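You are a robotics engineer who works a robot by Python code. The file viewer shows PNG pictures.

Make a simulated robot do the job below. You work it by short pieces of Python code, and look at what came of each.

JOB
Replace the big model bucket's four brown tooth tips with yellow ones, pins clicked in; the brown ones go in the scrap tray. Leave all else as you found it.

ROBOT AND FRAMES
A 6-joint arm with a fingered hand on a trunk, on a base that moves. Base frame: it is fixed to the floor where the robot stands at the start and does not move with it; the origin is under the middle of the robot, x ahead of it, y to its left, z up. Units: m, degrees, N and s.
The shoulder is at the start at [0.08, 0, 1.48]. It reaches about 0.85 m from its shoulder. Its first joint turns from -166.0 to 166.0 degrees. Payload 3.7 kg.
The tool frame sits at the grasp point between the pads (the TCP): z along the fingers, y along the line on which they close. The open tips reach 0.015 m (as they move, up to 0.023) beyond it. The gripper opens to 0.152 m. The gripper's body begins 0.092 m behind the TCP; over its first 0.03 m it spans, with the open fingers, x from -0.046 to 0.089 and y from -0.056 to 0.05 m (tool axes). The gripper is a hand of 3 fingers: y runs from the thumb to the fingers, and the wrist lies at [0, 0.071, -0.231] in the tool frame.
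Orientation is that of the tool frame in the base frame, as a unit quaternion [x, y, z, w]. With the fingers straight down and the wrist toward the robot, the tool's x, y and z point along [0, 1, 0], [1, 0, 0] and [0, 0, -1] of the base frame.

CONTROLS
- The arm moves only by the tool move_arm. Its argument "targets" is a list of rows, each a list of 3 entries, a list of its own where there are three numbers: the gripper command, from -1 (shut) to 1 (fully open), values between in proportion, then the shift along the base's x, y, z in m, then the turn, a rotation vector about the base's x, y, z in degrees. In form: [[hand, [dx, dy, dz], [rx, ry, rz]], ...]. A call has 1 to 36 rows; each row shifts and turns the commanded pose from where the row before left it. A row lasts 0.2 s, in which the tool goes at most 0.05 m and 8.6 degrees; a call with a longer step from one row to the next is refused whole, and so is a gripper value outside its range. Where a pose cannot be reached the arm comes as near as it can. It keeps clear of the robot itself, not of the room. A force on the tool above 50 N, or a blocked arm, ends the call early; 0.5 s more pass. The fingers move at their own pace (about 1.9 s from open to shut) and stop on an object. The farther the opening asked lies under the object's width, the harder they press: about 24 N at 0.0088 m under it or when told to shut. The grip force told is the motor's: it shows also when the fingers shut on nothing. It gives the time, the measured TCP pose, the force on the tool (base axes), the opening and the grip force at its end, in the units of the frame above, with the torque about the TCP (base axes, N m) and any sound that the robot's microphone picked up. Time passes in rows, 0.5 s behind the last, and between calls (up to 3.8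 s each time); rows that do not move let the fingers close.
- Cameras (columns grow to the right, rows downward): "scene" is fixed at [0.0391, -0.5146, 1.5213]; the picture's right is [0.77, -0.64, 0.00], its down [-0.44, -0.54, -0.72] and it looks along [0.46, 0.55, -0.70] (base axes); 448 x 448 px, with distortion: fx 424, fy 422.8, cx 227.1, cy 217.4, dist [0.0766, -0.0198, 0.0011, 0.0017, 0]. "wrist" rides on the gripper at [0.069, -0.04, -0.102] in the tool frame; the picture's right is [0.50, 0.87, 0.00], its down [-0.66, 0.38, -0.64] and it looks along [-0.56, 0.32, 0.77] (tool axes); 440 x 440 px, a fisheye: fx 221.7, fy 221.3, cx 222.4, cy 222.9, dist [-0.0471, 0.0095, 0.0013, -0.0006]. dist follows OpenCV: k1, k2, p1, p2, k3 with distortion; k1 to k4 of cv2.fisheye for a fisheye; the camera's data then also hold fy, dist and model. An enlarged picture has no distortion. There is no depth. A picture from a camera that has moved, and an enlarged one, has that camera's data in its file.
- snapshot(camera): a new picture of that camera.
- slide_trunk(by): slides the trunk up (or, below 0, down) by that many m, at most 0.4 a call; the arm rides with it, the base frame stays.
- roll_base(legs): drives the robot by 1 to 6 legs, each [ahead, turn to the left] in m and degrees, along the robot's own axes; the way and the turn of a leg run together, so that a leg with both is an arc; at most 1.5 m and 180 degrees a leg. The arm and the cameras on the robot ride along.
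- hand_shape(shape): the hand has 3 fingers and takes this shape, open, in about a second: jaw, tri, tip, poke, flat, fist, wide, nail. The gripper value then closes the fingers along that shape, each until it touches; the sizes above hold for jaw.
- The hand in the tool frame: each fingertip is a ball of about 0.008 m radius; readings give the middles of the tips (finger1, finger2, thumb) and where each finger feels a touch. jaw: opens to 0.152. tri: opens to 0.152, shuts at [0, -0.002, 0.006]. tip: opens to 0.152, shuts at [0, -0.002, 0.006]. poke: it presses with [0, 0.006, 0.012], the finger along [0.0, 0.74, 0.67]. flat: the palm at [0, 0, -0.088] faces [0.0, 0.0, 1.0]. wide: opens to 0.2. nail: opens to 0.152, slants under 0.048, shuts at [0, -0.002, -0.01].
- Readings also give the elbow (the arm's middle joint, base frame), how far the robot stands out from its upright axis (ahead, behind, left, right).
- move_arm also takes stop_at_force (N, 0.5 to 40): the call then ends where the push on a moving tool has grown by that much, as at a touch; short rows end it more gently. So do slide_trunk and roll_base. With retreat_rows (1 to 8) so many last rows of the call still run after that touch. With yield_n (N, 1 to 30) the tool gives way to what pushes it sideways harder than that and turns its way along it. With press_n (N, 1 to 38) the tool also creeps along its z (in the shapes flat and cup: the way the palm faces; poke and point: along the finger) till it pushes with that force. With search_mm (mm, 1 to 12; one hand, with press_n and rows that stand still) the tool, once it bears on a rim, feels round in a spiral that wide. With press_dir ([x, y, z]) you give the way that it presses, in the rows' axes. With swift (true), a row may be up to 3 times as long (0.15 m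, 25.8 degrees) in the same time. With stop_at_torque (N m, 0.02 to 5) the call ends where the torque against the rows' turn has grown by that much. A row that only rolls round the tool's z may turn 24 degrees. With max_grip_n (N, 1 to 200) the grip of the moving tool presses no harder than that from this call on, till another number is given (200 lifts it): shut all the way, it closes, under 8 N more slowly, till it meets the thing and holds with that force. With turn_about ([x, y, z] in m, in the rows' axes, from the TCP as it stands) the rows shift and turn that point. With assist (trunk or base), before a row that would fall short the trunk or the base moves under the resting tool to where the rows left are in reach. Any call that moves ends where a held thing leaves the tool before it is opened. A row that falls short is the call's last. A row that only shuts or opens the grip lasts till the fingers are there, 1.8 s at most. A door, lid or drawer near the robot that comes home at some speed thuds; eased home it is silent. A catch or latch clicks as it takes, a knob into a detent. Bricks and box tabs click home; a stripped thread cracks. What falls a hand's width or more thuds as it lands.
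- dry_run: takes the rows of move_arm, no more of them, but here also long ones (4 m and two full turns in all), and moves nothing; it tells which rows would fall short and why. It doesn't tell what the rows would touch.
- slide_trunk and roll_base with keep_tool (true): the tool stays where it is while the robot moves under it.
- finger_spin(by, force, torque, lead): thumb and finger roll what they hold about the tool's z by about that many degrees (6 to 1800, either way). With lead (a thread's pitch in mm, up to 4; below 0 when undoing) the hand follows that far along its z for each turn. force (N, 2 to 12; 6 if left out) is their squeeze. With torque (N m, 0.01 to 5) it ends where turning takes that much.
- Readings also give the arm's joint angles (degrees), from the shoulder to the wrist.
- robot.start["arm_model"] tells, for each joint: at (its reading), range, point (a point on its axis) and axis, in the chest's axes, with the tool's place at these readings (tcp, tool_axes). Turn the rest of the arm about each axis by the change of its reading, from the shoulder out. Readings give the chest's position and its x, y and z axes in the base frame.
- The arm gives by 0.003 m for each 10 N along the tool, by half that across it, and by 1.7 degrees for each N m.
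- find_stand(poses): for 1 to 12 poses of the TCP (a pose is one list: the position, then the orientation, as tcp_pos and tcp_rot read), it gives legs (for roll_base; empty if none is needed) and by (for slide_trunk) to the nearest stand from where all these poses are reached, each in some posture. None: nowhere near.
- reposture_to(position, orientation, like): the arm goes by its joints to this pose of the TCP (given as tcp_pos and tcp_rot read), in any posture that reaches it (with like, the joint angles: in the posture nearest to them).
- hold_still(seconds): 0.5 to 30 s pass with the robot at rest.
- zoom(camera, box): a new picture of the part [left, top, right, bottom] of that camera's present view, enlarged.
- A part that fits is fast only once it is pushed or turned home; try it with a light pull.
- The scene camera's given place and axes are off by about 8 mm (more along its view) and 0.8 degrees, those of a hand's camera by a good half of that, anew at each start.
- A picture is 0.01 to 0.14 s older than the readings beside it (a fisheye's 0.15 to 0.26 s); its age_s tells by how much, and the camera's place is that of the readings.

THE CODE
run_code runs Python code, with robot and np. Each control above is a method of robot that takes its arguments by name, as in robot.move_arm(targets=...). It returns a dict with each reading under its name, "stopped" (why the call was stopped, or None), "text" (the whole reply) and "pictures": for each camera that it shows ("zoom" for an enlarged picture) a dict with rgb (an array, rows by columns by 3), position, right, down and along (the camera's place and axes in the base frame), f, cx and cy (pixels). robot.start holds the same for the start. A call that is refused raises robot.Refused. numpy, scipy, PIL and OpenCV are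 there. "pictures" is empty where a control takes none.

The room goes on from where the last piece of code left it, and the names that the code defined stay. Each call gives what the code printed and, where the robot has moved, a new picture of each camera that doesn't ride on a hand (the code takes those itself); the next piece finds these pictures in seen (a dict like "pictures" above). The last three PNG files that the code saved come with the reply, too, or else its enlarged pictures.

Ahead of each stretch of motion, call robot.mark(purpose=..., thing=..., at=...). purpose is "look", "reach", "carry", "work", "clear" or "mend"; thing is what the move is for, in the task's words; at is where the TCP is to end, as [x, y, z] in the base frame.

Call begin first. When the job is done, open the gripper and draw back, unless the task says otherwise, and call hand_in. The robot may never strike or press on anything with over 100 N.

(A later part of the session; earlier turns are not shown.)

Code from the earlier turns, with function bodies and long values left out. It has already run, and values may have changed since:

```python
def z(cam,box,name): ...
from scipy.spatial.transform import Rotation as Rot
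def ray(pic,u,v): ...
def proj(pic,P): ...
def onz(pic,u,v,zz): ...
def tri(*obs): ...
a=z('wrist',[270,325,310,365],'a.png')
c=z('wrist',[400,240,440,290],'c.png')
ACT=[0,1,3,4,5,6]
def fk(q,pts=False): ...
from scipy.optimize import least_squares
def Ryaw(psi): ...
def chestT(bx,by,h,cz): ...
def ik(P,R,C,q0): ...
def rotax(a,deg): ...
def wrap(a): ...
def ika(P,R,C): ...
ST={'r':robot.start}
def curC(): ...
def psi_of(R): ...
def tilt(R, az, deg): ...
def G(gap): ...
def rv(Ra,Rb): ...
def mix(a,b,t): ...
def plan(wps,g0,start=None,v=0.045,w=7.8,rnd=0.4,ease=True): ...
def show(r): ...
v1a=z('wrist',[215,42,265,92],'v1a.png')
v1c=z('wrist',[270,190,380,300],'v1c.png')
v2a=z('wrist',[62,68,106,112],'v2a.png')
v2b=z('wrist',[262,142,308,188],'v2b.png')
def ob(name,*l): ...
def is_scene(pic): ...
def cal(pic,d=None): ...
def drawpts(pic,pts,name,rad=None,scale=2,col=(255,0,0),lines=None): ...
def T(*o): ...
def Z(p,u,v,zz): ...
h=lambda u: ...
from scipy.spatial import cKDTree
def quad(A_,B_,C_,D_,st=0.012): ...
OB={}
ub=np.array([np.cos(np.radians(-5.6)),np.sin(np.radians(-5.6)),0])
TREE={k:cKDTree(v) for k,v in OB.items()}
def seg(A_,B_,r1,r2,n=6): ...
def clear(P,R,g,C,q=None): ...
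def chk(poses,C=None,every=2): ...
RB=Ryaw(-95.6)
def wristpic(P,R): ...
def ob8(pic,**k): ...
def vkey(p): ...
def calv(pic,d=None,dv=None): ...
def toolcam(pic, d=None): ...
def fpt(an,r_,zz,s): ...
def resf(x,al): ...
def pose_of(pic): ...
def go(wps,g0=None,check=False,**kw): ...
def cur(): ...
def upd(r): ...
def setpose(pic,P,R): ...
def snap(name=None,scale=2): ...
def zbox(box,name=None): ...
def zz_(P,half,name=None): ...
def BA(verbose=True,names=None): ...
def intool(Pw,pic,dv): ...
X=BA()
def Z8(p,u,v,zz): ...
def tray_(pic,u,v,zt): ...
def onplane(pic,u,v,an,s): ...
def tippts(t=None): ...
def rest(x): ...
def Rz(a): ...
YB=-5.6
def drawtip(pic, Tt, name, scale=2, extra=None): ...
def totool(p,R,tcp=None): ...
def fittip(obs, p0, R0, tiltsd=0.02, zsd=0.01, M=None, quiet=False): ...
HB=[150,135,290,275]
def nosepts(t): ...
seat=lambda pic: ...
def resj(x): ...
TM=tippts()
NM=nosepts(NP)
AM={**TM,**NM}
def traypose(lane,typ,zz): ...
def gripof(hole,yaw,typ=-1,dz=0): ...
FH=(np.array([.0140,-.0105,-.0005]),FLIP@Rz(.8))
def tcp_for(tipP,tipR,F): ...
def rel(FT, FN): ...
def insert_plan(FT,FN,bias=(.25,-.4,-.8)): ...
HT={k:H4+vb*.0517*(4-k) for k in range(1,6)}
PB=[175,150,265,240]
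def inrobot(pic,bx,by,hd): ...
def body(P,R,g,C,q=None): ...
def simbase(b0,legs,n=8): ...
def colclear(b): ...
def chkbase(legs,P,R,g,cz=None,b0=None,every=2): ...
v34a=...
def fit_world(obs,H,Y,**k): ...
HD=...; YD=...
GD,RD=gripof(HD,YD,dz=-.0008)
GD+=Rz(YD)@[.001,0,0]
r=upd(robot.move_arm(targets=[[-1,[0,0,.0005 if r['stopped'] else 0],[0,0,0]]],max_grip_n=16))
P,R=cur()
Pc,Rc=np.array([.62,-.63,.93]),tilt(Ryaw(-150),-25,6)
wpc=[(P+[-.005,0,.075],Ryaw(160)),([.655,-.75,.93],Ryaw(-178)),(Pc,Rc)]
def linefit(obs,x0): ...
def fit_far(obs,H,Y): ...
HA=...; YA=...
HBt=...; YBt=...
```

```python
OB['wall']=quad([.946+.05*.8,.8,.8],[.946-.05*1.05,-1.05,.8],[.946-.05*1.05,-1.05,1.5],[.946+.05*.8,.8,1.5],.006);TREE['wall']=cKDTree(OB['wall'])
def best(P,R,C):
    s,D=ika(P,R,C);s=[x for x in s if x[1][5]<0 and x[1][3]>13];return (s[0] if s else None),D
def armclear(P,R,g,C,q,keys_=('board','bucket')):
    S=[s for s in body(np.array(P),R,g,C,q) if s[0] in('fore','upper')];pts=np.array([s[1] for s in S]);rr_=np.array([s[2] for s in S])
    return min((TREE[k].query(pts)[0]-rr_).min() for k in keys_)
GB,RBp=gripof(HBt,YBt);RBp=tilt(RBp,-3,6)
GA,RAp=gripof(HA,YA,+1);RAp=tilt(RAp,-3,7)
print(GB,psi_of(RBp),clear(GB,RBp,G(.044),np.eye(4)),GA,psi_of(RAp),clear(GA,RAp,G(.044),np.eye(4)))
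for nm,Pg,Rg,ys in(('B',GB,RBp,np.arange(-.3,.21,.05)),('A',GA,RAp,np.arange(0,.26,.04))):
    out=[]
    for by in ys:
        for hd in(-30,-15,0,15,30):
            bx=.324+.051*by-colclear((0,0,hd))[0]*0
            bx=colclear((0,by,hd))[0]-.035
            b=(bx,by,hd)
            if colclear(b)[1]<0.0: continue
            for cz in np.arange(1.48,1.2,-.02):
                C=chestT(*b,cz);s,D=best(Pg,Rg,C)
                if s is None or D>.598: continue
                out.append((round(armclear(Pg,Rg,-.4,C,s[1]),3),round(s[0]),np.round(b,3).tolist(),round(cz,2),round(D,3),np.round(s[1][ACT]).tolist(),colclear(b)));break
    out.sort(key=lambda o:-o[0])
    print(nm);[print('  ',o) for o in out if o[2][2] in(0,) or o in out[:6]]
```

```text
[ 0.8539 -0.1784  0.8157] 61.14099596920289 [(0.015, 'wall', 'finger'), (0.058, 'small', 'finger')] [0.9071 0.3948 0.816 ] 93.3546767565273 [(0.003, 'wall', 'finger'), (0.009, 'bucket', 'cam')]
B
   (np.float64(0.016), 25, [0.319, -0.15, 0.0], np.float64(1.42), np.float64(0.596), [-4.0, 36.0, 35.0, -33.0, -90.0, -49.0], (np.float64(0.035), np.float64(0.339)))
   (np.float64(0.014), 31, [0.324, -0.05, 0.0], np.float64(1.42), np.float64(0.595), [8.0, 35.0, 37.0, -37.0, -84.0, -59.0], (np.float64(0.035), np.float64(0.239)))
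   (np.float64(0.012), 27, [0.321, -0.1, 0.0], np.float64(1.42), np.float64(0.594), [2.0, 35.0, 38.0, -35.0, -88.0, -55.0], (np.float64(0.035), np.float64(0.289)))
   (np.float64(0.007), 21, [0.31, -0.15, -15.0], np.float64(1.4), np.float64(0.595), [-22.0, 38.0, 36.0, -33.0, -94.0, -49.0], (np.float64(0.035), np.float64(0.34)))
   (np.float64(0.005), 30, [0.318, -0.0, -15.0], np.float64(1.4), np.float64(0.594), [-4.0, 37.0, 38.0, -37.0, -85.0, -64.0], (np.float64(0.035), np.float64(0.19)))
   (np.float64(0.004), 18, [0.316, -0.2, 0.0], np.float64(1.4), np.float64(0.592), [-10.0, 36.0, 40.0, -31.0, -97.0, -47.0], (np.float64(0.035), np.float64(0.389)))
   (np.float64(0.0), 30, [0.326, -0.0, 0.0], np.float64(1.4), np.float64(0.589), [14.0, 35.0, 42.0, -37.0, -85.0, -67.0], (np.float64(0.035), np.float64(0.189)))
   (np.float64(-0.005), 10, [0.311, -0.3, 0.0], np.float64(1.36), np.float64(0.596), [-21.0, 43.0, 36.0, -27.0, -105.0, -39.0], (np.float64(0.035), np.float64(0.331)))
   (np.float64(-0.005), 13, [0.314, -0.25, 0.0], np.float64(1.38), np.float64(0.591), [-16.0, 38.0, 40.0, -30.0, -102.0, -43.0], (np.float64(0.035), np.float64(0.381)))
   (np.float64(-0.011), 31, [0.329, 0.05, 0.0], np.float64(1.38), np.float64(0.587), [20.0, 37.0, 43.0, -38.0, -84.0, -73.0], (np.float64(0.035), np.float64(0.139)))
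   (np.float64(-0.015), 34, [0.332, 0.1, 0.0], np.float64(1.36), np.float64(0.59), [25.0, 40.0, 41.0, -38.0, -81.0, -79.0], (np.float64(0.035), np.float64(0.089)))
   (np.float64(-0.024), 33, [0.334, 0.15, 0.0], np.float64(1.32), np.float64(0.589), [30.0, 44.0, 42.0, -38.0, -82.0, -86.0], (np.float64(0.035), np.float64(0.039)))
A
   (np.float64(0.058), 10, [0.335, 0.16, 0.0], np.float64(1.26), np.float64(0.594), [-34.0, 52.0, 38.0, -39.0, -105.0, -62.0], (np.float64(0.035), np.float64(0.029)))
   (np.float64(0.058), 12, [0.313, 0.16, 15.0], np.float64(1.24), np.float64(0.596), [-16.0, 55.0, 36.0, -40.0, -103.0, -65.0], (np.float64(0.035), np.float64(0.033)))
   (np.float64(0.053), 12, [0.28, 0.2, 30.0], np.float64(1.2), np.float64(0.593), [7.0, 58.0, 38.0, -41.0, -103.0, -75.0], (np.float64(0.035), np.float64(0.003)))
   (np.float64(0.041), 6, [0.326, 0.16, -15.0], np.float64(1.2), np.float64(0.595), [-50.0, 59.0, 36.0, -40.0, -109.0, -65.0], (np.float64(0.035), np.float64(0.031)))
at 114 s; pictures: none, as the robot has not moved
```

```python
P,R=cur();b0=ST['r']['robot x, y, heading']
Pc=np.array([b0[0],b0[1],.925])+Rz(b0[2])@[.295,.06,0];Rc=Ryaw(-128+b0[2])
wpc=[(P+[-.005,0,.075],Ryaw(160)),([.645,-.745,.925],Ryaw(-182)),(Pc,Rc)]
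go(wpc,check=2)
legsR=[[-.218,-66.5],[-.2,0],[0,92.7]]
C,Pw,Rw=chkbase(legsR,Pc,Rc,-.6)
Ppre,Rpre=tcp_for(HT[5]-ub*.037,Rz(YB),FH)
rows,poses=plan([(Ppre+[-.012,-.01,.055],Rpre),(Ppre,Rpre)],-.6,start=(Pw,Rw));chk(poses,C)
```

```text
0 [ 0.701 -0.851  0.838] psi 159 D 0.569 (27, [20, 26, 55, 22, -45, 145]) [(0.035, 'board2', 'finger'), (0.105, 'side', 'cam')]
2 [ 0.681 -0.817  0.901] psi 166 D 0.502 (26, [20, 17, 83, 21, -66, 146]) [(0.057, 'board2', 'finger'), (0.141, 'side', 'cam')]
4 [ 0.645 -0.744  0.922] psi 178 D 0.437 (32, [17, 6, 102, 26, -77, 140]) [(0.072, 'board2', 'finger'), (0.193, 'wall', 'cam')]
6 [ 0.607 -0.669  0.925] psi -171 D 0.386 (31, [13, -5, 116, 29, -83, 135]) [(0.104, 'board2', 'finger'), (0.178, 'board', 'finger')]
8 [ 0.57  -0.594  0.925] psi -160 D 0.346 (21, [5, -16, 126, 30, -83, 132]) [(0.112, 'board', 'palm'), (0.136, 'board2', 'finger')]
10 [ 0.551 -0.556  0.925] psi -154 D 0.33 (18, [-1, -21, 129, 30, -81, 132]) [(0.081, 'board', 'finger'), (0.118, 'small', 'finger')]
11 every row is in reach
fingertips at the last pose, as now bent (base frame): [[0.55, -0.573, 0.922], [0.538, -0.548, 0.921], [0.575, -0.545, 0.919]]
q [ -2. -21. 129.  30. -81. 132.]
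[  0.26  -0.48 -26.2 ] (np.float64(0.042), np.float64(0.153)) [ 0.551 -0.556  0.925] -154 [(0.079, 'board', 'finger'), (0.109, 'small', 'finger')]
[  0.215  -0.449 -42.825] (np.float64(0.051), np.float64(0.189)) [ 0.473 -0.606  0.925] -171 [(0.144, 'small', 'finger'), (0.155, 'board', 'finger')]
[  0.181  -0.407 -59.45 ] (np.float64(0.052), np.float64(0.237)) [ 0.383 -0.63   0.925] 173 [(0.198, 'small', 'finger'), (0.228, 'board', 'finger')]
[  0.161  -0.356 -76.075] (np.float64(0.046), np.float64(0.29)) [ 0.29  -0.628  0.925] 156 [(0.258, 'small', 'finger'), (0.286, 'board', 'finger')]
[  0.155  -0.302 -92.7  ] (np.float64(0.033), np.float64(0.344)) [ 0.201 -0.6    0.925] 139 [(0.313, 'small', 'finger'), (0.331, 'side', 'cam')]
[  0.158  -0.252 -92.7  ] (np.float64(0.033), np.float64(0.393)) [ 0.204 -0.55   0.925] 139 [(0.296, 'small', 'finger'), (0.319, 'board', 'finger')]
[  0.16   -0.202 -92.7  ] (np.float64(0.034), np.float64(0.423)) [ 0.206 -0.5    0.925] 139 [(0.28, 'small', 'finger'), (0.301, 'board', 'finger')]
[  0.162  -0.152 -92.7  ] (np.float64(0.034), np.float64(0.374)) [ 0.209 -0.45   0.925] 139 [(0.27, 'small', 'finger'), (0.29, 'board', 'finger')]
[  0.165  -0.102 -92.7  ] (np.float64(0.034), np.float64(0.326)) [ 0.211 -0.4    0.925] 139 [(0.268, 'small', 'finger'), (0.281, 'stand', 'fore')]
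[  0.165  -0.102 -69.525] (np.float64(0.066), np.float64(0.326)) [ 0.324 -0.358  0.925] 162 [(0.178, 'board', 'finger'), (0.189, 'small', 'finger')]
[  0.165  -0.102 -46.35 ] (np.float64(0.111), np.float64(0.326)) [ 0.412 -0.275  0.925] -174 [(0.104, 'board', 'finger'), (0.186, 'stand', 'finger')]
[  0.165  -0.102 -23.175] (np.float64(0.164), np.float64(0.326)) [ 0.46  -0.163  0.925] -151 [(0.068, 'board', 'cam'), (0.096, 'stand', 'finger')]
[ 0.165 -0.102  0.   ] (np.float64(0.191), np.float64(0.326)) [ 0.46  -0.042  0.925] -128 [(0.042, 'stand', 'finger'), (0.065, 'board', 'cam')]
0 [ 0.468 -0.024  0.923] psi -124 D 0.34 (20, [-6, -18, 127, 30, -81, 133]) [(0.051, 'stand', 'finger'), (0.057, 'board', 'cam')]
2 [0.497 0.041 0.914] psi -110 D 0.38 (30, [-19, -9, 117, 31, -82, 131]) [(0.056, 'board', 'finger'), (0.068, 'stand', 'finger')]
4 [0.527 0.103 0.892] psi -97 D 0.44 (35, [-26, 1, 102, 33, -80, 124]) [(0.063, 'stand', 'finger'), (0.083, 'small', 'finger')]
6 [0.536 0.111 0.852] psi -96 D 0.477 (42, [-27, 3, 91, 34, -73, 119]) [(0.048, 'stand', 'finger'), (0.062, 'bucket', 'finger')]
at 114 s; pictures: scene
```

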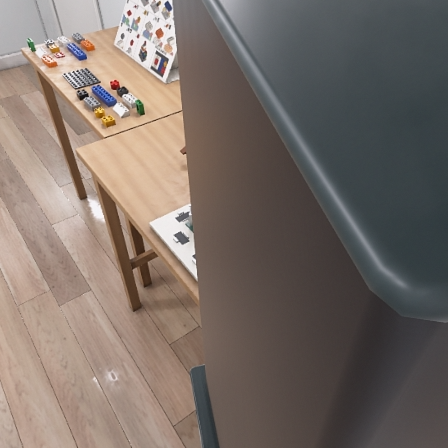

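```python
Pc=np.array([b0[0],b0[1],.925])+Rz(b0[2])@[.305,.07,0];Rc=Ryaw(-124+b0[2])
wpc=[(P+[-.005,0,.075],Ryaw(160)),([.645,-.745,.925],Ryaw(-182)),(Pc,Rc)]
robot.mark(purpose='carry',thing='yellow tip to the fifth tooth',at=Ppre.tolist())
r=go(wpc)
v36b=zbox(HB,'v36b.png')
if not r['stopped'] and r['finger_gap']>.02:
    r=upd(robot.roll_base(legs=legsR));show(r)
    V37=snap('v37.png')
```

```text
{'stopped': None, 'time_s': 117.0, 'tcp_pos': [0.5641, -0.5518, 0.9253], 'contact_force': [-0.7, 0.5, -0.4], 'ft_torque': [-0.01, 0.0, 0.01], 'finger_gap': 0.0309, 'finger_force': 16.1, 'joint angles': [-3.5, -18.5, 0.0, 127.6, 30.8, -82.9, 130.8], 'robot x, y, heading': [0.2602, -0.4798, -26.2], 'chest position': [0.2616, -0.4808, 1.4384]} psi -150.0
fingertips: [[0.0121, 0.0067, 0.0027], [-0.0115, 0.0071, 0.0025], [-0.0001, -0.0263, 0.0061]] | touch: [[0.0114, 0.0009, 0.0047], [-0.0117, 0.0008, 0.0048], [0.0005, -0.021, 0.0062]] | joints allow a turn about the tool's z of: [20.0, -50.0]
rest [ 0.5641 -0.5518  0.9253] [-0.21 -0.14  0.2 ]
{'stopped': None, 'time_s': 126.0, 'tcp_pos': [0.4613, -0.0228, 0.9256], 'contact_force': [0.5, 0.2, 0.5], 'ft_torque': [-0.02, 0.02, 0.01], 'finger_gap': 0.0309, 'finger_force': 15.6, 'joint angles': [-3.5, -18.4, 0.0, 127.5, 30.8, -82.9, 131.0], 'robot x, y, heading': [0.1581, -0.101, 1.6], 'chest position': [0.1576, -0.1015, 1.4379]} psi -122.77
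fingertips: [[0.0121, 0.0067, 0.0027], [-0.0115, 0.0071, 0.0025], [-0.0001, -0.0263, 0.0061]] | touch: [[0.0117, 0.0006, 0.0046], [-0.0118, 0.0007, 0.0042], [-0.0003, -0.021, 0.0065]]
at 126 s; pictures: scene, v36b.png, v37.png
```

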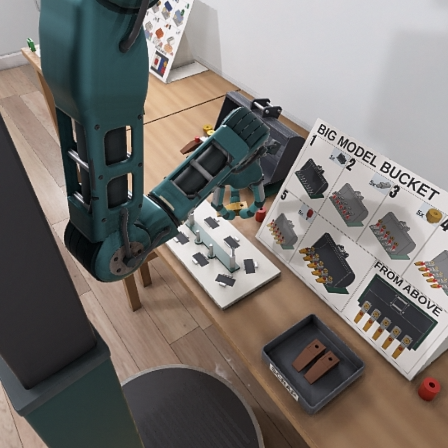

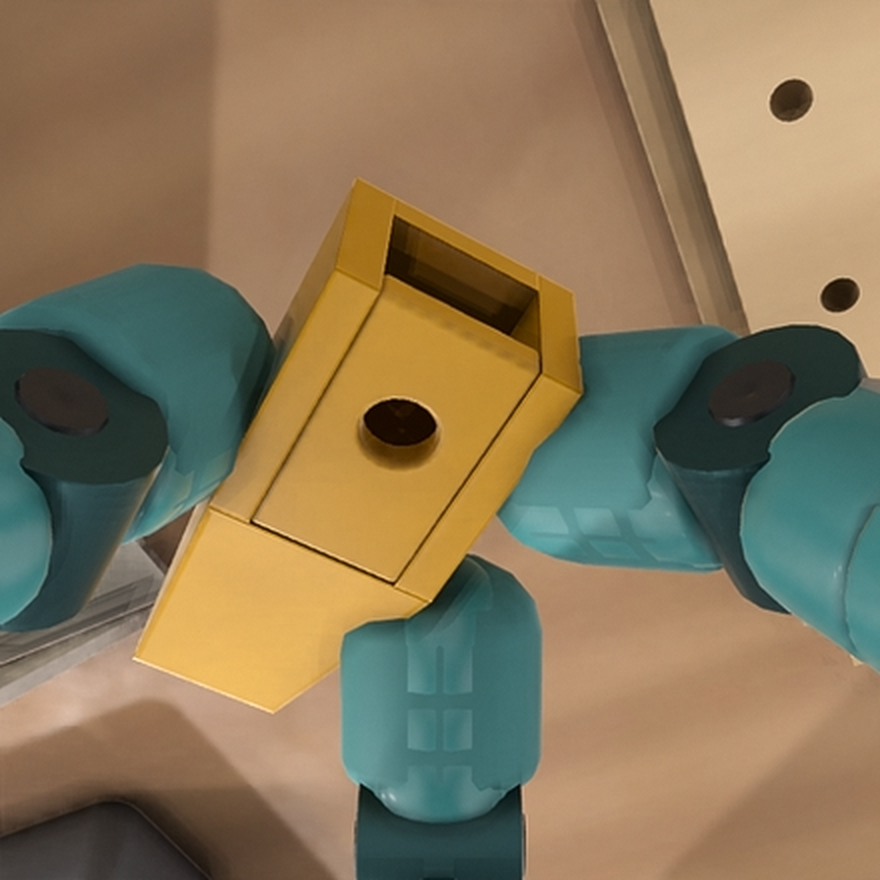

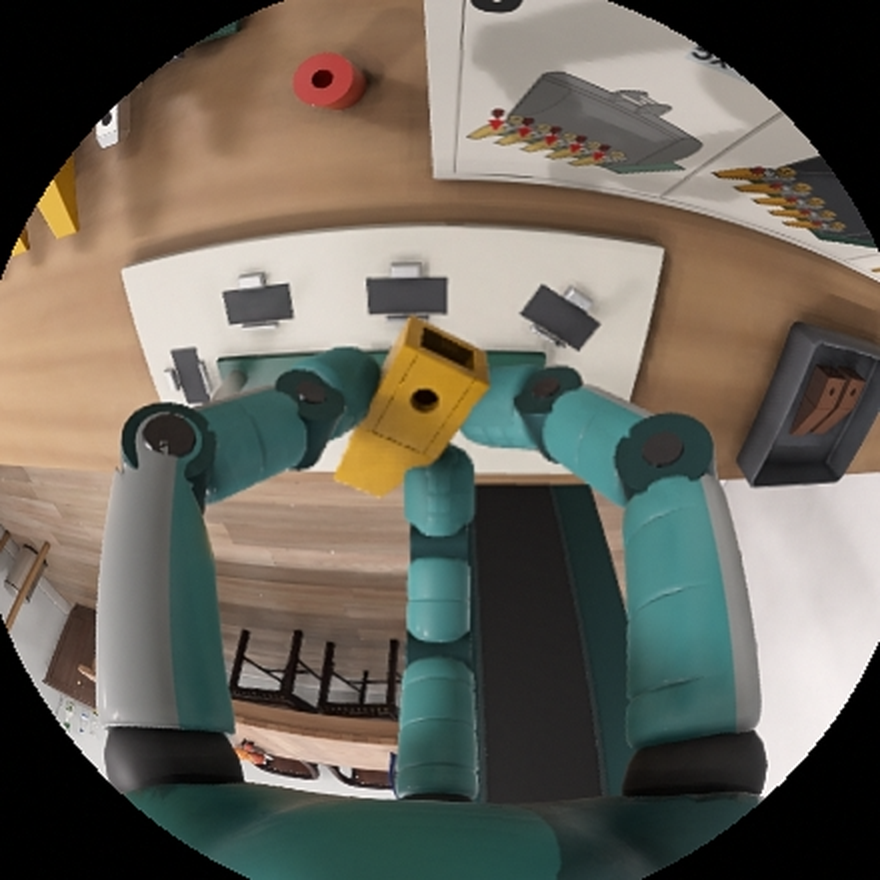

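```python
print(Z8(V37,107,122,.8476),HT[5],Z8(V37,322,79,.833),X['roll'],Z8(V37,122,270,.805),X['plate1'])
FT=fittip([(v36b,dict(hole=(399,433),rtL=(335,268),rtR=(583,394),rbL=(358,177),rbR=(574,291),mtL=(209,509),mtR=(431,603),ptL=(133,658),ptR=(273,713)))],*FH,tiltsd=.1)
dd=Z8(V37,107,122,.8476)-HT[5];dd[2]=0
if np.linalg.norm(dd)<.008:
    Ppre,Rpre=tcp_for(HT[5]-ub*.037,Rz(YB),FT)
    go([(Ppre+[-.012,-.01,.055],Rpre),(Ppre,Rpre)],still=2)
    v38a=zbox([165,90,315,240],'v38a.png');v38b=zbox(HB,'v38b.png')
```

```text
[0.5864 0.1189 0.8476] [0.5879 0.1158 0.8525] [0.5733 0.0199 0.833 ] [0.5738 0.019  0.831 ] [0.5041 0.1669 0.805 ] [0.5068 0.162  0.8044]
pos mm [ 12.04 -10.84  -2.07] ypr [ 1.61  0.13 -1.61] sd [0.17 0.1  0.32] [0.3  0.2  0.13] res [ 0.2  1.   0.5 -0.   0.2 -0.7 -0.9 -0.1  0.   0.7 -0.6 -1.   0.   0.2 -0.   0.1  0.4 -0.3 -0.3 -0.  -0.2]
{'stopped': None, 'time_s': 128.1, 'tcp_pos': [0.5372, 0.1087, 0.8505], 'contact_force': [0.0, -0.5, -1.0], 'ft_torque': [0.01, -0.02, 0.04], 'finger_gap': 0.0309, 'finger_force': 15.9, 'joint angles': [-23.2, 3.1, 0.0, 90.1, 36.1, -71.9, 116.9], 'robot x, y, heading': [0.1581, -0.101, 1.6], 'chest position': [0.1576, -0.1016, 1.4379]} psi -97.22
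mean force: [-0.15, 0.1, -0.61] | fingertips: [[0.0121, 0.0067, 0.0027], [-0.0115, 0.0071, 0.0025], [-0.0001, -0.0263, 0.0061]] | touch: [[0.0116, 0.0005, 0.0036], [-0.0114, 0.0018, 0.0032], [0.0008, -0.0206, 0.0053]] | joints allow a turn about the tool's z of: [40.0, -80.0]
rest [0.5372 0.1087 0.8505] [-0.24 -0.14 -0.02]
at 128 s; pictures: scene, v38a.png, v38b.png
```

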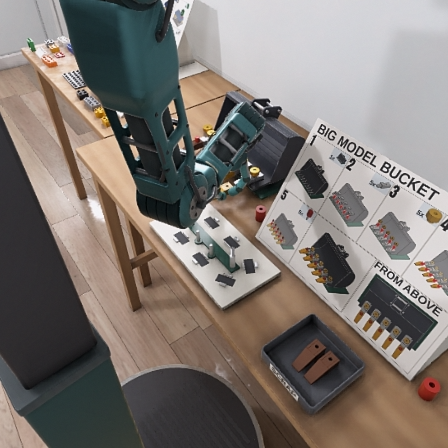

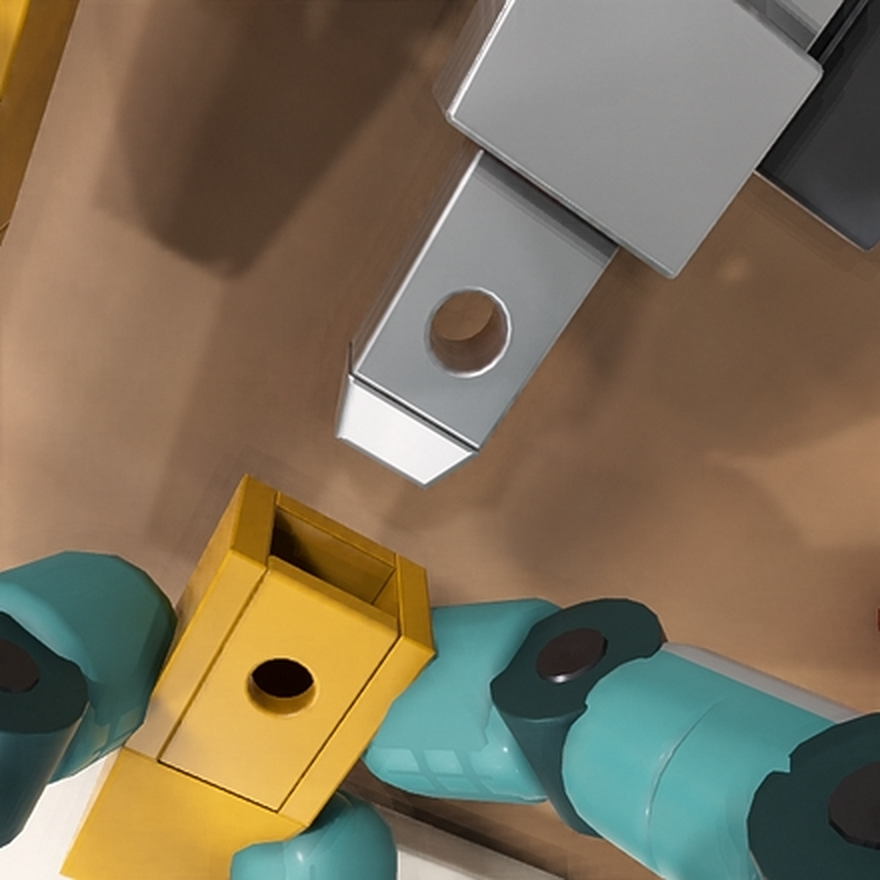

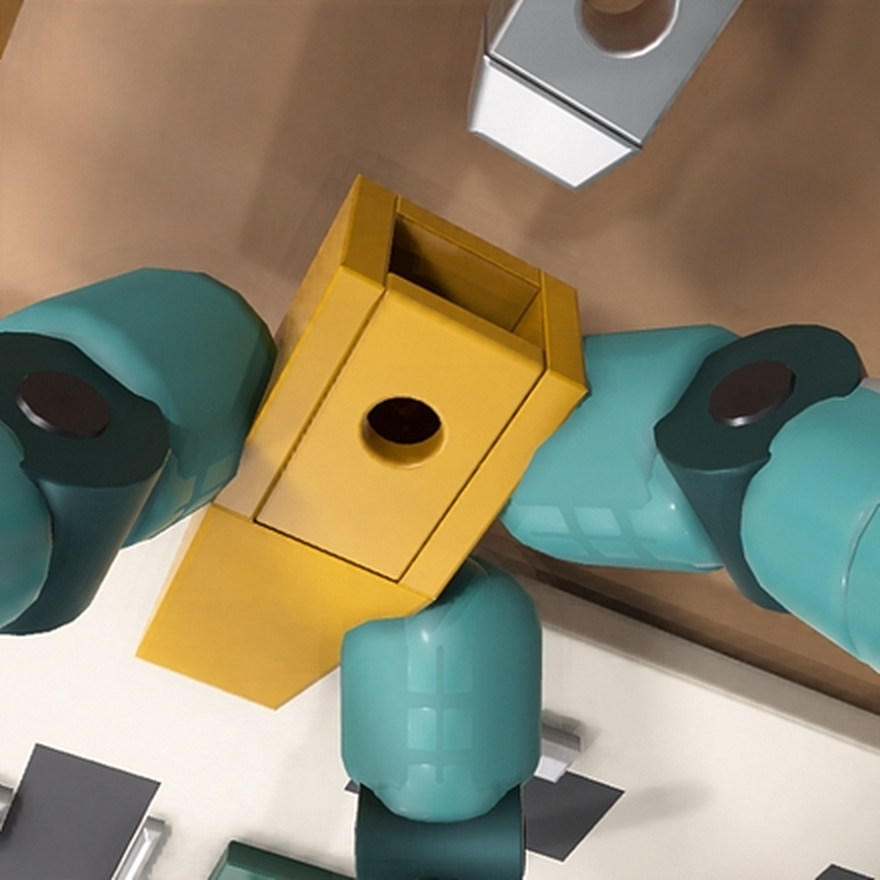

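```python
FT=fittip([(v38b,dict(hole=(404,432),rtL=(342,265),rtR=(587,391),rbL=(360,174),rbR=(576,287),mtL=(214,505),mtR=(435,600),ptL=(136,655),ptR=(276,709))),
 (v38a,dict(hole=(282,686),rtL=(232,549),rtR=(436,655),rbL=(248,474),rbR=(427,568),mtL=(125,747)))],*FH,tiltsd=.1)
p0,R0=totool(HT[5],Rz(YB));print(p0*1000)
FN=fittip([(v38a,dict(bL=(449,117),bR=(673,278),cR=(824,72),nh=(468,332),nL=(355,371),nR=(481,449),kL=(337,436),kR=(426,486))),(v38b,dict(nL=(487,55),nR=(642,147),kL=(470,131),kR=(576,188)))],p0,R0,tiltsd=.005,zsd=.0015,M=NM)
rel(FT,FN)
def do_insert(FT,FN,thing,bias=(.25,-.4,-.8)):
    Pe,Re,ax=insert_plan(FT,FN,bias);P,R=cur();print('corr',(Pe-P-ax*((Pe-P)@ax))*1000,np.degrees(rv(R,Re)))
    robot.mark(purpose='work',thing=thing,at=Pe.tolist())
    rows=[[-1,(Pe-ax*.030-P).tolist(),np.degrees(rv(R,Re)).tolist()]]+[[-1,(ax*.003).tolist(),[0,0,0]]]*3+[[-1,(ax*.004).tolist(),[0,0,0]]]*4+[[-1,(ax*.002).tolist(),[0,0,0]]]*4
    r=upd(robot.move_arm(targets=rows,stop_at_force=5));show(r);print('left',(Pe-cur()[0])@ax);return r,ax
r,ax=do_insert(FT,FN,'yellow tip onto the fifth tooth')
v39b=zbox(HB,'v39b.png')
```

```text
pos mm [ 12.28 -10.48  -1.66] ypr [ 1.49  0.07 -1.21] sd [0.14 0.08 0.26] [0.25 0.18 0.12] res [ 0.4 -0.2 -0.   0.4  0.8 -0.7  0.5  0.1  0.9  1.3 -0.5 -0.3  0.2 -0.2 -0.2 -0.2  0.1 -0.3  0.5  0.7 -0.6  0.3 -0.5 -1.6 -0.8 -0.2 -0.5  0.5 -0.5
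  0.3 -0.2 -0.  -0.1]
[ 49.3619 -13.5019  -1.4511]
pos mm [ 49.63 -13.34  -1.98] ypr [ 0.57  0.24 -1.39] sd [0.06 0.07 0.23] [0.27 0.26 0.16] res [ 0.7  0.9  1.1  0.3 -0.8 -0.6 -0.7  0.5 -2.1  0.4 -0.4  0.3  0.4  0.2 -0.4  0.8  0.4 -2.3  0.4 -1.2  0.3 -1.1  0.3  1.7 -0.   0.2 -0.4]
tip hole mm [-37.38  -2.48  -0.54] mouth off (y,z) [-26.03  -2.27  -0.5 ] ypr [ 0.92 -0.2   0.18]
corr [0.3005 2.5766 0.6937] [-0.9873 -0.0685 -0.6745]
{'stopped': None, 'time_s': 131.1, 'tcp_pos': [0.5749, 0.1065, 0.8503], 'contact_force': [-2.2, -0.5, 0.5], 'ft_torque': [0.03, 0.06, -0.05], 'finger_gap': 0.031, 'finger_force': 16.4, 'joint angles': [-20.8, 9.6, 0.0, 82.0, 36.4, -72.2, 114.4], 'robot x, y, heading': [0.158, -0.101, 1.6], 'chest position': [0.1569, -0.1014, 1.4365]} psi -97.68
fingertips: [[0.0121, 0.0067, 0.0027], [-0.0115, 0.0071, 0.0025], [-0.0001, -0.0263, 0.0061]] | touch: [[0.0115, 0.0013, 0.0053], [-0.012, 0.0018, 0.0035], [0.0001, -0.0214, 0.0055]] | joints allow a turn about the tool's z of: [40.0, -100.0]
left -0.0004325433200797002
at 131 s; pictures: scene, v39b.png
```

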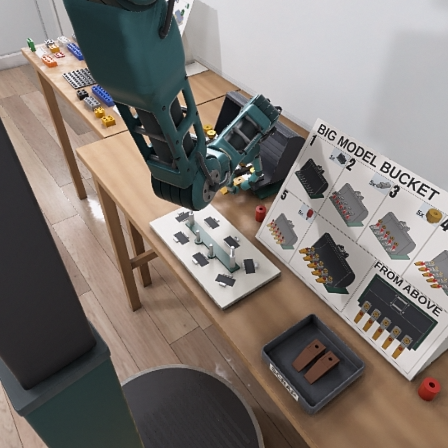

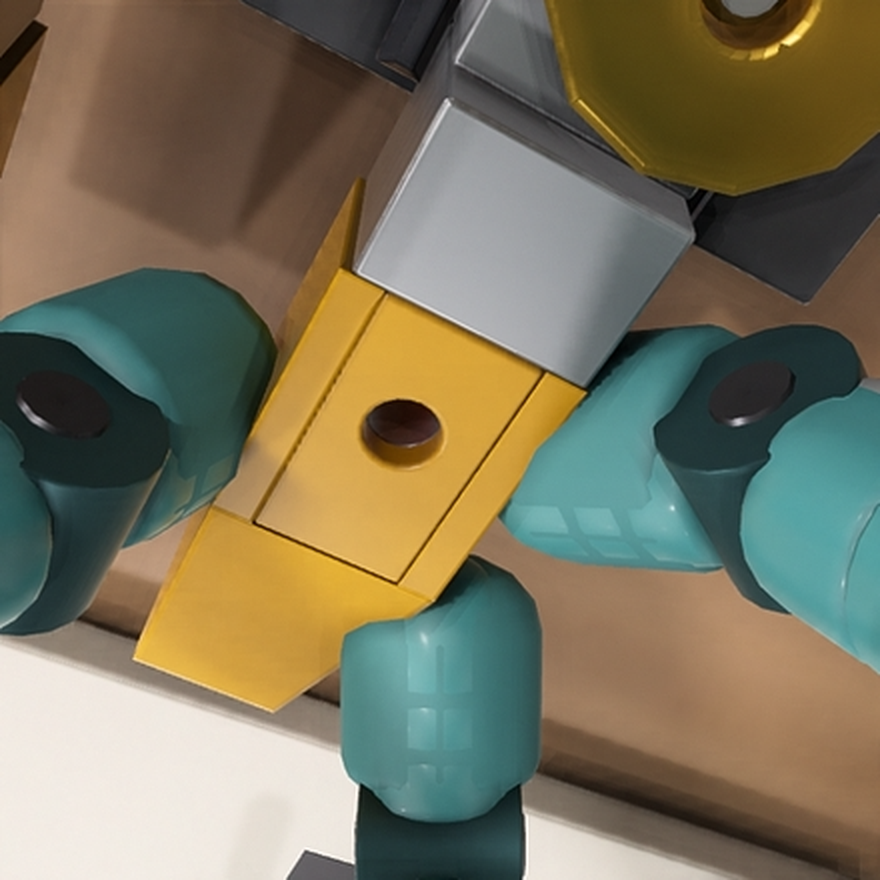

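```python
P,R=cur()
robot.mark(purpose='clear',thing='yellow tip on the fifth tooth',at=(P+[0,0,.04]).tolist())
r=upd(robot.move_arm(targets=[[G(.042),(-ax*.0006).tolist(),[0,0,0]],[G(.042),[0,0,0],[0,0,0]]],max_grip_n=200));ST['g']=G(.042);show(r)
PG2=HT[2]+[0,0,.0168]
robot.mark(purpose='reach',thing='pin of the second tooth',at=PG2.tolist())
P,R=cur()
wp=[(P+[0,0,.055],R),(PG2+[-.003,-.01,.04],RB,G(.025)),(PG2+[0,0,.016],RB,G(.025))]
rows,poses=plan(wp,ST['g'],v=.035);chk(poses,every=1)
go(wp,v=.035,still=2)
v40a=zz_(HT[2]+[0,0,.008],45,'v40a.png')
```

```text
{'stopped': None, 'time_s': 133.4, 'tcp_pos': [0.5777, 0.1082, 0.8515], 'contact_force': [0.1, 0.9, 0.2], 'ft_torque': [0.0, 0.02, 0.02], 'finger_gap': 0.0417, 'finger_force': 0.1, 'joint angles': [-20.7, 9.7, 0.0, 82.0, 36.4, -72.3, 114.4], 'robot x, y, heading': [0.1581, -0.101, 1.6], 'chest position': [0.1578, -0.1007, 1.4377]} psi -97.68
fingertips: [[0.0234, 0.0133, 0.0056], [-0.0227, 0.0136, 0.0055], [-0.0008, -0.0298, 0.0062]] | joints allow a turn about the tool's z of: [40.0, -100.0]
0 [0.578 0.108 0.87 ] psi -98 D 0.491 (39, [-21, 10, 86, 36, -76, 117]) [(0.029, 'bucket', 'cam'), (0.066, 'board', 'palm')]
1 [0.579 0.115 0.903] psi -98 D 0.472 (34, [-22, 10, 92, 34, -81, 122]) [(0.045, 'bucket', 'cam'), (0.083, 'board', 'palm')]
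2 [0.584 0.148 0.907] psi -97 D 0.484 (36, [-26, 14, 89, 33, -79, 125]) [(0.039, 'bucket', 'cam'), (0.101, 'board', 'palm')]
3 [0.589 0.182 0.908] psi -97 D 0.501 (40, [-30, 18, 83, 32, -75, 127]) [(0.038, 'bucket', 'cam'), (0.124, 'board', 'palm')]
4 [0.594 0.216 0.908] psi -96 D 0.519 (43, [-34, 22, 76, 31, -72, 129]) [(0.037, 'bucket', 'cam'), (0.148, 'board', 'fore')]
5 [0.598 0.25  0.909] psi -96 D 0.54 (43, [-37, 27, 68, 30, -68, 129]) [(0.048, 'bucket', 'cam'), (0.169, 'board', 'fore')]
6 [0.602 0.266 0.895] psi -96 D 0.559 (44, [-38, 30, 60, 31, -63, 128]) [(0.037, 'bucket', 'cam'), (0.158, 'small', 'finger')]
7 [0.603 0.27  0.885] psi -96 D 0.567 (46, [-38, 31, 56, 31, -60, 126]) [(0.03, 'bucket', 'cam'), (0.15, 'small', 'finger')]
{'stopped': None, 'time_s': 135.5, 'tcp_pos': [0.6017, 0.2698, 0.8839], 'contact_force': [0.1, -0.1, -0.1], 'ft_torque': [0.02, -0.01, 0.0], 'finger_gap': 0.0248, 'finger_force': 0.1, 'joint angles': [-38.5, 31.2, 0.0, 55.7, 31.0, -60.0, 126.5], 'robot x, y, heading': [0.1581, -0.101, 1.6], 'chest position': [0.1576, -0.1008, 1.4377]} psi -95.84
mean force: [0.3, -0.08, -0.25] | fingertips: [[0.0131, 0.0071, 0.0043], [-0.012, 0.0063, 0.0036], [0.0006, -0.0166, 0.0045]] | joints allow a turn about the tool's z of: [30.0, -40.0]
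rest [0.6017 0.2698 0.8839] [-0.22  0.13 -0.24]
at 136 s; pictures: scene, v40a.png
```

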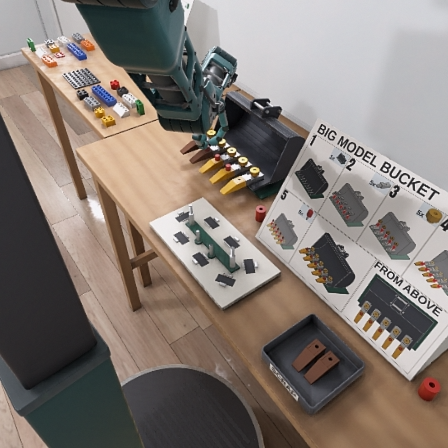

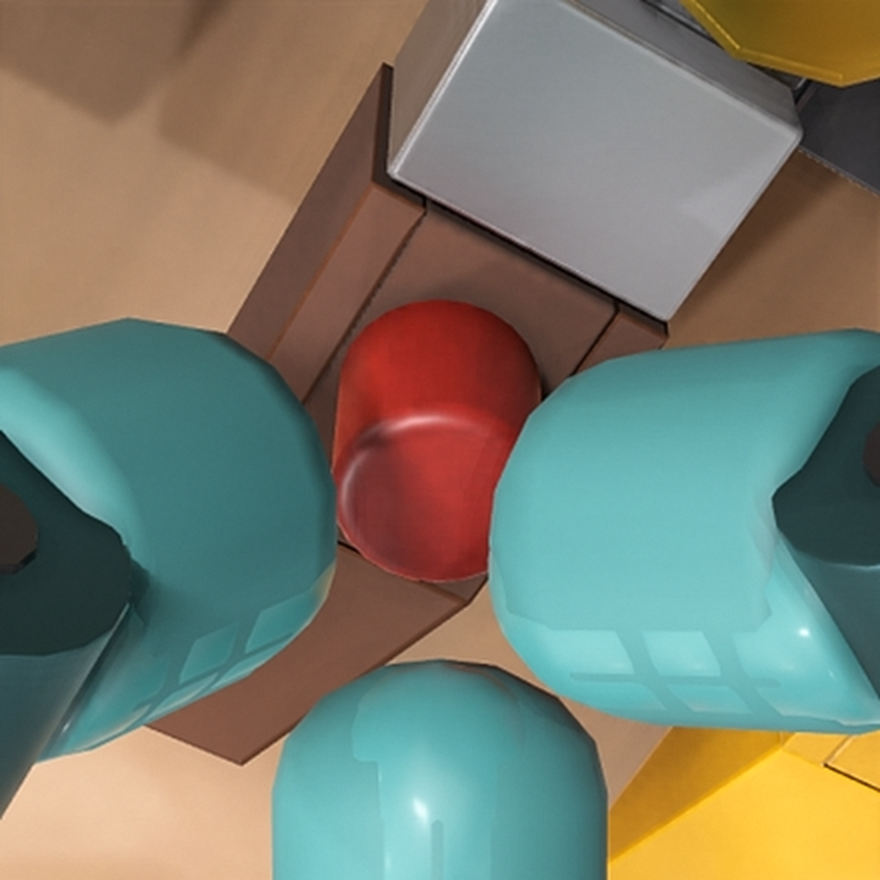

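```python
def take_pin(F,thing,bias=(-.0007,0)):
    P,R=cur();x,y=F[0][0]+bias[0],F[0][1]+bias[1]
    r=go([(P+R@[x,y,.004],R),(P+R@[x,y,F[0][2]-.0166],R)],v=.005,stop_at_force=2)
    r=upd(robot.move_arm(targets=[[-1,[0,0,.0005 if r['stopped'] else 0],[0,0,0]],[-1,[0,0,0],[0,0,0]]]));ST['g']=-1;show(r)
    if not(.006<r['finger_gap']<.013) or '-,' in r['text'].split('touch:')[-1].split('\n')[0]: return None
    P,R=cur();robot.mark(purpose='work',thing=thing,at=(P+[0,0,.024]).tolist())
    r=upd(robot.move_arm(targets=[[-1,[0,0,.002],[0,0,0]]]*2+[[-1,[0,0,.005],[0,0,0]]]*4,stop_at_force=25));show(r);return r
p0,R0=totool(HT[2],Rz(YB));print(p0*1000)
F=fittip([(v40a,dict(bL=(389,171),bR=(666,321),cR=(803,132),rtL=(374,181),rbL=(384,64),rtR=(667,339),mtR=(467,602),ptR=(243,765),pin=(438,503)))],p0,R0,tiltsd=.005,zsd=.001,M=AM)
r=take_pin(F,'pin of the second tooth')
if r and not r['stopped']:
    robot.mark(purpose='carry',thing='pin to the fifth tooth',at=(HT[5]+[0,0,.045]).tolist())
    P2,R2=cur()
    go([(P2+[-.002,-.008,.026],R2),(HT[5]+[0,.012,.067],R2),(HT[5]+[0.0008,0,.045],R2)],v=.035,still=2)
    v41a=zbox([175,140,265,230],'v41a.png')
```

```text
[ 1.2983 -0.6644 31.3953]
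pos mm [ 1.26 -1.05 31.54] ypr [ 0.34 -0.81  0.24] sd [0.14 0.1  0.31] [0.19 0.17 0.13] res [ 1.8  1.9  0.8 -0.5 -0.4  0.  -0.6  0.2 -0.1  0.1  0.1 -1.5  1.1  1.2 -1.1  0.3 -1.4 -1.5  0.   2.5  0.1]
{'stopped': None, 'time_s': 136.7, 'tcp_pos': [0.603, 0.2697, 0.8694], 'contact_force': [-0.5, -0.4, 1.2], 'ft_torque': [0.01, -0.05, -0.02], 'finger_gap': 0.0247, 'finger_force': 0.2, 'joint angles': [-38.6, 32.1, 0.0, 50.7, 32.3, -56.5, 124.0], 'robot x, y, heading': [0.1581, -0.101, 1.6], 'chest position': [0.1576, -0.1007, 1.4377]} psi -95.85
fingertips: [[0.0185, 0.0098, 0.0059], [-0.0179, 0.0096, 0.0062], [0.0004, -0.021, 0.0057]] | touch: [[0.0175, 0.0075, 0.0152], -, -] | joints allow a turn about the tool's z of: [30.0, -30.0]
rest [0.603  0.2697 0.8694] [-0.13 -0.22  0.  ]
{'stopped': None, 'time_s': 138.5, 'tcp_pos': [0.6034, 0.2696, 0.8692], 'contact_force': [-1.0, 0.1, 0.0], 'ft_torque': [-0.02, 0.04, 0.03], 'finger_gap': 0.0097, 'finger_force': 24.0, 'joint angles': [-38.6, 32.2, 0.0, 50.4, 32.4, -56.4, 123.8], 'robot x, y, heading': [0.1581, -0.101, 1.6], 'chest position': [0.1576, -0.1003, 1.4377]} psi -95.73
mean force: [-0.4, 0.16, 0.66] | fingertips: [[0.0105, 0.0067, 0.0049], [-0.0101, 0.0071, 0.0067], [-0.0003, -0.0116, 0.0049]] | touch: [[0.006, 0.0044, 0.0048], [-0.0045, 0.0024, 0.0057], [0.0019, -0.0067, 0.0063]] | joints allow a turn about the tool's z of: [30.0, -30.0]
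{'stopped': None, 'time_s': 141.0, 'tcp_pos': [0.6042, 0.2702, 0.8919], 'contact_force': [0.4, 0.3, 0.6], 'ft_torque': [0.0, -0.01, -0.01], 'finger_gap': 0.0098, 'finger_force': 24.2, 'joint angles': [-38.5, 31.0, 0.0, 57.8, 30.4, -61.7, 127.6], 'robot x, y, heading': [0.1581, -0.101, 1.6], 'chest position': [0.1577, -0.1007, 1.4377]} psi -95.84
fingertips: [[0.0105, 0.0067, 0.0049], [-0.0087, 0.0046, 0.0045], [-0.0003, -0.0116, 0.0049]] | touch: [[0.0067, 0.0034, 0.0048], [-0.0049, 0.0034, 0.0058], [0.0017, -0.0074, 0.0056]] | joints allow a turn about the tool's z of: [30.0, -40.0] | heard: pop
{'stopped': None, 'time_s': 142.8, 'tcp_pos': [0.5873, 0.1144, 0.8978], 'contact_force': [0.8, 0.7, 0.2], 'ft_torque': [0.02, -0.02, 0.01], 'finger_gap': 0.0098, 'finger_force': 24.1, 'joint angles': [-21.4, 12.5, 0.0, 88.7, 34.6, -81.3, 119.5], 'robot x, y, heading': [0.1581, -0.101, 1.6], 'chest position': [0.1578, -0.1006, 1.4377]} psi -95.84
mean force: [-0.2, 0.02, -0.26] | fingertips: [[0.0105, 0.0067, 0.0049], [-0.0087, 0.0046, 0.0045], [-0.0003, -0.0116, 0.0049]] | touch: [[0.0067, 0.0034, 0.005], [-0.0055, 0.0026, 0.0057], [0.001, -0.0075, 0.0047]] | joints allow a turn about the tool's z of: [40.0, -60.0]
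rest [0.5873 0.1144 0.8978] [ 0.11 -0.01  0.  ]
at 143 s; pictures: scene, v41a.png
```

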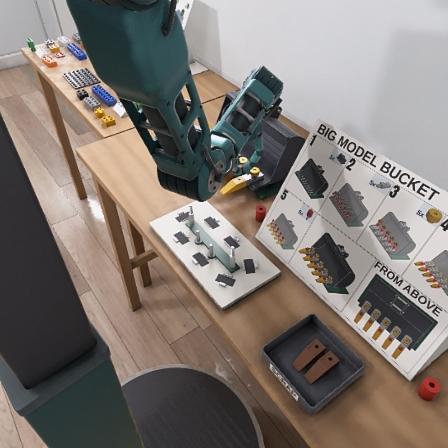

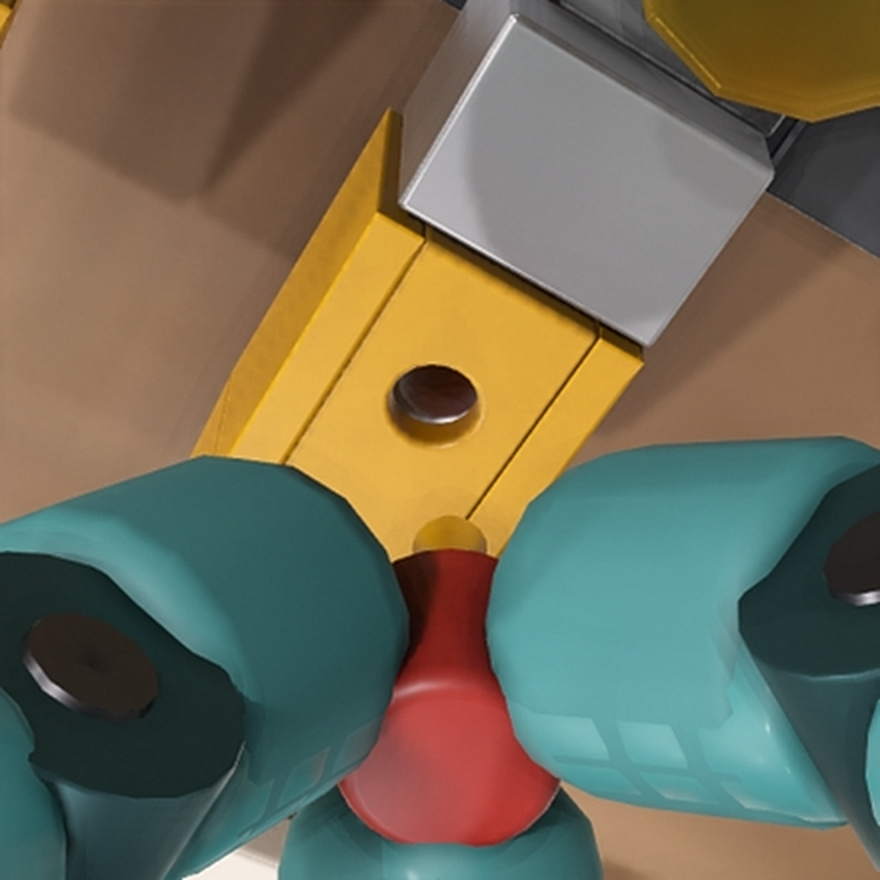

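```python
def put_pin(F,pend,thing):
    off=F[0][:2]-pend[:2]-[.0004,-.0002];print('off',off*1000)
    P,R=cur();Pe=P+R@[off[0],off[1],F[0][2]-.0162]
    robot.mark(purpose='work',thing=thing,at=Pe.tolist())
    n=F[0][2]-.0162+.005-.005-.010
    rows=[[-1,(R@[off[0],off[1],.005]).tolist(),[0,0,0]]]+[[-1,(R@[0,0,n/5]).tolist(),[0,0,0]]]*5+[[-1,(R@[0,0,.002]).tolist(),[0,0,0]]]*5
    r=upd(robot.move_arm(targets=rows,stop_at_force=14));show(r);print('left',cur()[0][2]-Pe[2])
    if 'snap' not in r['text'] and 'click' not in r['text']: return False
    f=max(r['contact_force'][2],0);up=(f+2.3)*.00055
    r=upd(robot.move_arm(targets=[[-1,[0,0,up*k],[0,0,0]] for k in(.4,.3,.15,.08,.07)]+[[-1,[0,0,0],[0,0,0]]]*3));show(r)
    return 'pop' not in r['text'] and r['mean force'][2]<-1.2
p0,R0=totool(HT[5],Rz(YB));print(p0*1000)
F=fittip([(v41a,dict(hole=(434,406),rtL=(379,211),rtR=(643,362),rbL=(389,107),bL=(401,202),bR=(648,347),cL=(515,14),cR=(775,176)))],p0,R0,tiltsd=.005,zsd=.001,M=AM)
pend=tray_(v41a,451,545,.0283);print(pend,np.mean(ST['r']['fingertips'],0))
ok=put_pin(F,pend,'pin into the fifth tooth');print(ok)
v42a=zbox(PB,'v42a.png')
```

```text
[ 0.3955 -1.6766 45.2937]
pos mm [ 1.29 -1.77 45.4 ] ypr [-1.5  -0.63  0.45] sd [0.19 0.14 0.47] [0.26 0.38 0.24] res [ 0.6  0.1  1.1 -1.   1.   1.   0.1  1.9 -1.6  0.5 -1.7  0.6  1.6 -1.9 -1.5 -1.   0.8  2.2  0.1]
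[0.0008 0.0001 0.0283] [ 0.0005 -0.0001  0.0048]
off [ 0.1075 -1.7146]
{'stopped': None, 'time_s': 145.4, 'tcp_pos': [0.5873, 0.1159, 0.8678], 'contact_force': [-2.8, -3.3, 9.1], 'ft_torque': [-0.03, 0.01, 0.0], 'finger_gap': 0.0102, 'finger_force': 24.6, 'joint angles': [-21.8, 12.8, 0.0, 81.7, 35.2, -75.5, 115.8], 'robot x, y, heading': [0.1581, -0.101, 1.6], 'chest position': [0.1572, -0.1014, 1.4372]} psi -95.84
fingertips: [[0.0105, 0.0067, 0.0049], [-0.0097, 0.0043, 0.0056], [0.0, -0.0112, 0.0048]] | touch: [[0.0071, 0.004, 0.0046], [-0.005, 0.0042, 0.0065], [0.0015, -0.007, 0.0047]] | joints allow a turn about the tool's z of: [40.0, -100.0] | heard: snap
left -0.0007946358300183753
{'stopped': None, 'time_s': 147.5, 'tcp_pos': [0.5873, 0.1164, 0.8693], 'contact_force': [-1.3, -2.5, -5.1], 'ft_torque': [-0.03, 0.02, 0.0], 'finger_gap': 0.0101, 'finger_force': 24.0, 'joint angles': [-21.8, 12.6, 0.0, 82.3, 35.1, -76.0, 116.1], 'robot x, y, heading': [0.1581, -0.101, 1.6], 'chest position': [0.1583, -0.1011, 1.4388]} psi -95.84
mean force: [-0.98, -2.43, -4.37] | fingertips: [[0.0105, 0.0067, 0.0049], [-0.0097, 0.0051, 0.006], [-0.0005, -0.0124, 0.005]] | touch: [[0.006, 0.0039, 0.0044], [-0.0041, 0.0032, 0.0053], [0.0011, -0.0072, 0.0048]] | joints allow a turn about the tool's z of: [40.0, -80.0]
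True
at 148 s; pictures: scene, v42a.png
```

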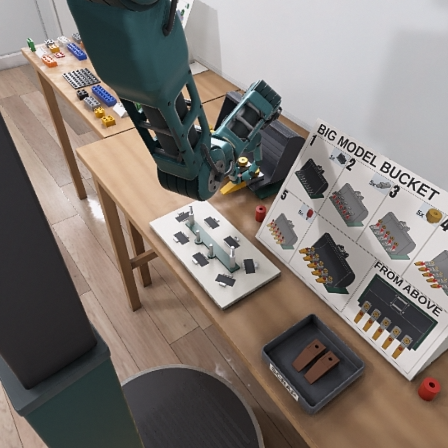

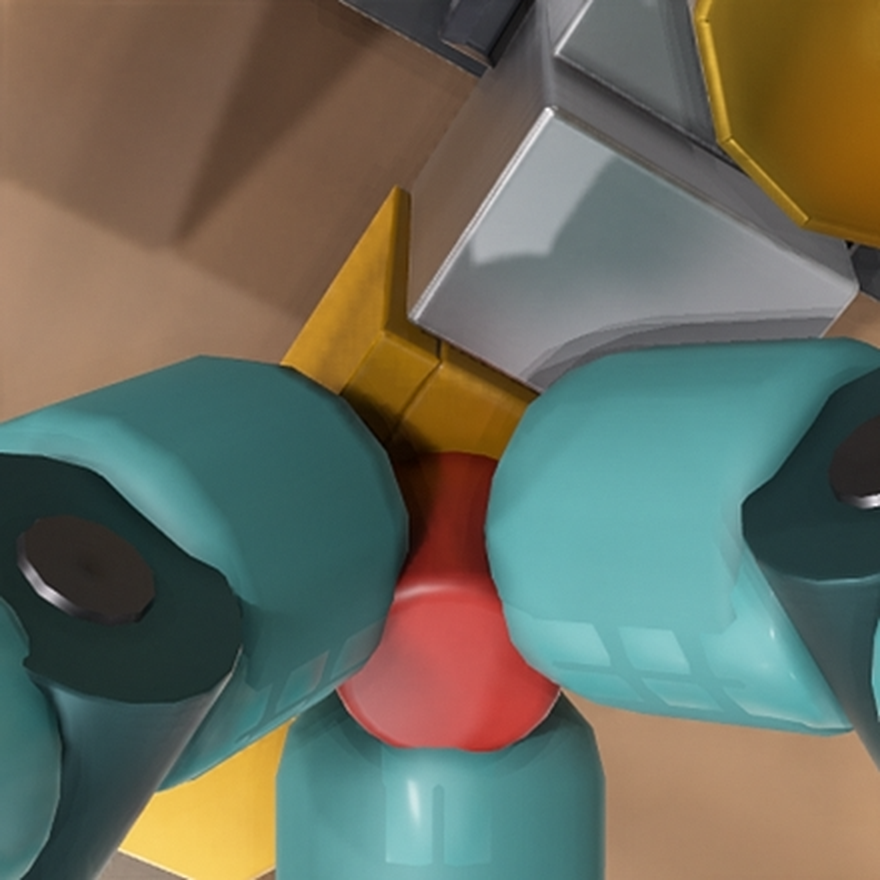

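```python
robot.mark(purpose='clear',thing='pin in the fifth tooth',at=(cur()[0]+[0,0,.03]).tolist())
r=upd(robot.move_arm(targets=[[G(.024),[0,0,-.0012],[0,0,0]],[G(.024),[0,0,0],[0,0,0]]]));ST['g']=G(.024);show(r)
v43a=zbox(PB,'v43a.png')
G2,RG=gripof(HT[2],YB)
robot.mark(purpose='reach',thing='brown tip of the second tooth',at=G2.tolist())
P,R=cur()
go([(P+[0,0,.036],R,G(.03)),(G2+[0,-0.005,.05],RG,G(.044)),(G2+[0,0,.028],RG,G(.044))],v=.035,still=2)
v44a=zz_(HT[2]+[-.012,0,0],62,'v44a.png')
```

```text
{'stopped': None, 'time_s': 148.5, 'tcp_pos': [0.5875, 0.1178, 0.8692], 'contact_force': [-0.1, -0.9, 0.2], 'ft_torque': [-0.01, 0.01, -0.01], 'finger_gap': 0.0212, 'finger_force': 0.0, 'joint angles': [-21.8, 12.7, 0.0, 82.4, 35.2, -75.9, 116.1], 'robot x, y, heading': [0.1581, -0.101, 1.6], 'chest position': [0.1582, -0.1008, 1.4389]} psi -95.84
fingertips: [[0.0149, 0.0097, 0.0051], [-0.0153, 0.0075, 0.0061], [0.0001, -0.0169, 0.0044]] | joints allow a turn about the tool's z of: [40.0, -90.0]
{'stopped': None, 'time_s': 150.4, 'tcp_pos': [0.5885, 0.2625, 0.8809], 'contact_force': [-0.1, -0.3, -0.3], 'ft_torque': [-0.04, -0.01, 0.01], 'finger_gap': 0.0443, 'finger_force': 0.0, 'joint angles': [-39.1, 27.3, 0.0, 61.6, 30.0, -60.9, 128.5], 'robot x, y, heading': [0.1581, -0.101, 1.6], 'chest position': [0.1579, -0.1011, 1.4388]} psi -96.31
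mean force: [0.16, -0.03, -0.16] | fingertips: [[0.0266, 0.0148, 0.0058], [-0.026, 0.0155, 0.0061], [-0.0001, -0.0304, 0.0061]] | joints allow a turn about the tool's z of: [30.0, -50.0]
rest [0.5885 0.2625 0.8809] [-0.02 -0.34  0.09]
at 150 s; pictures: scene, v43a.png, v44a.png
```

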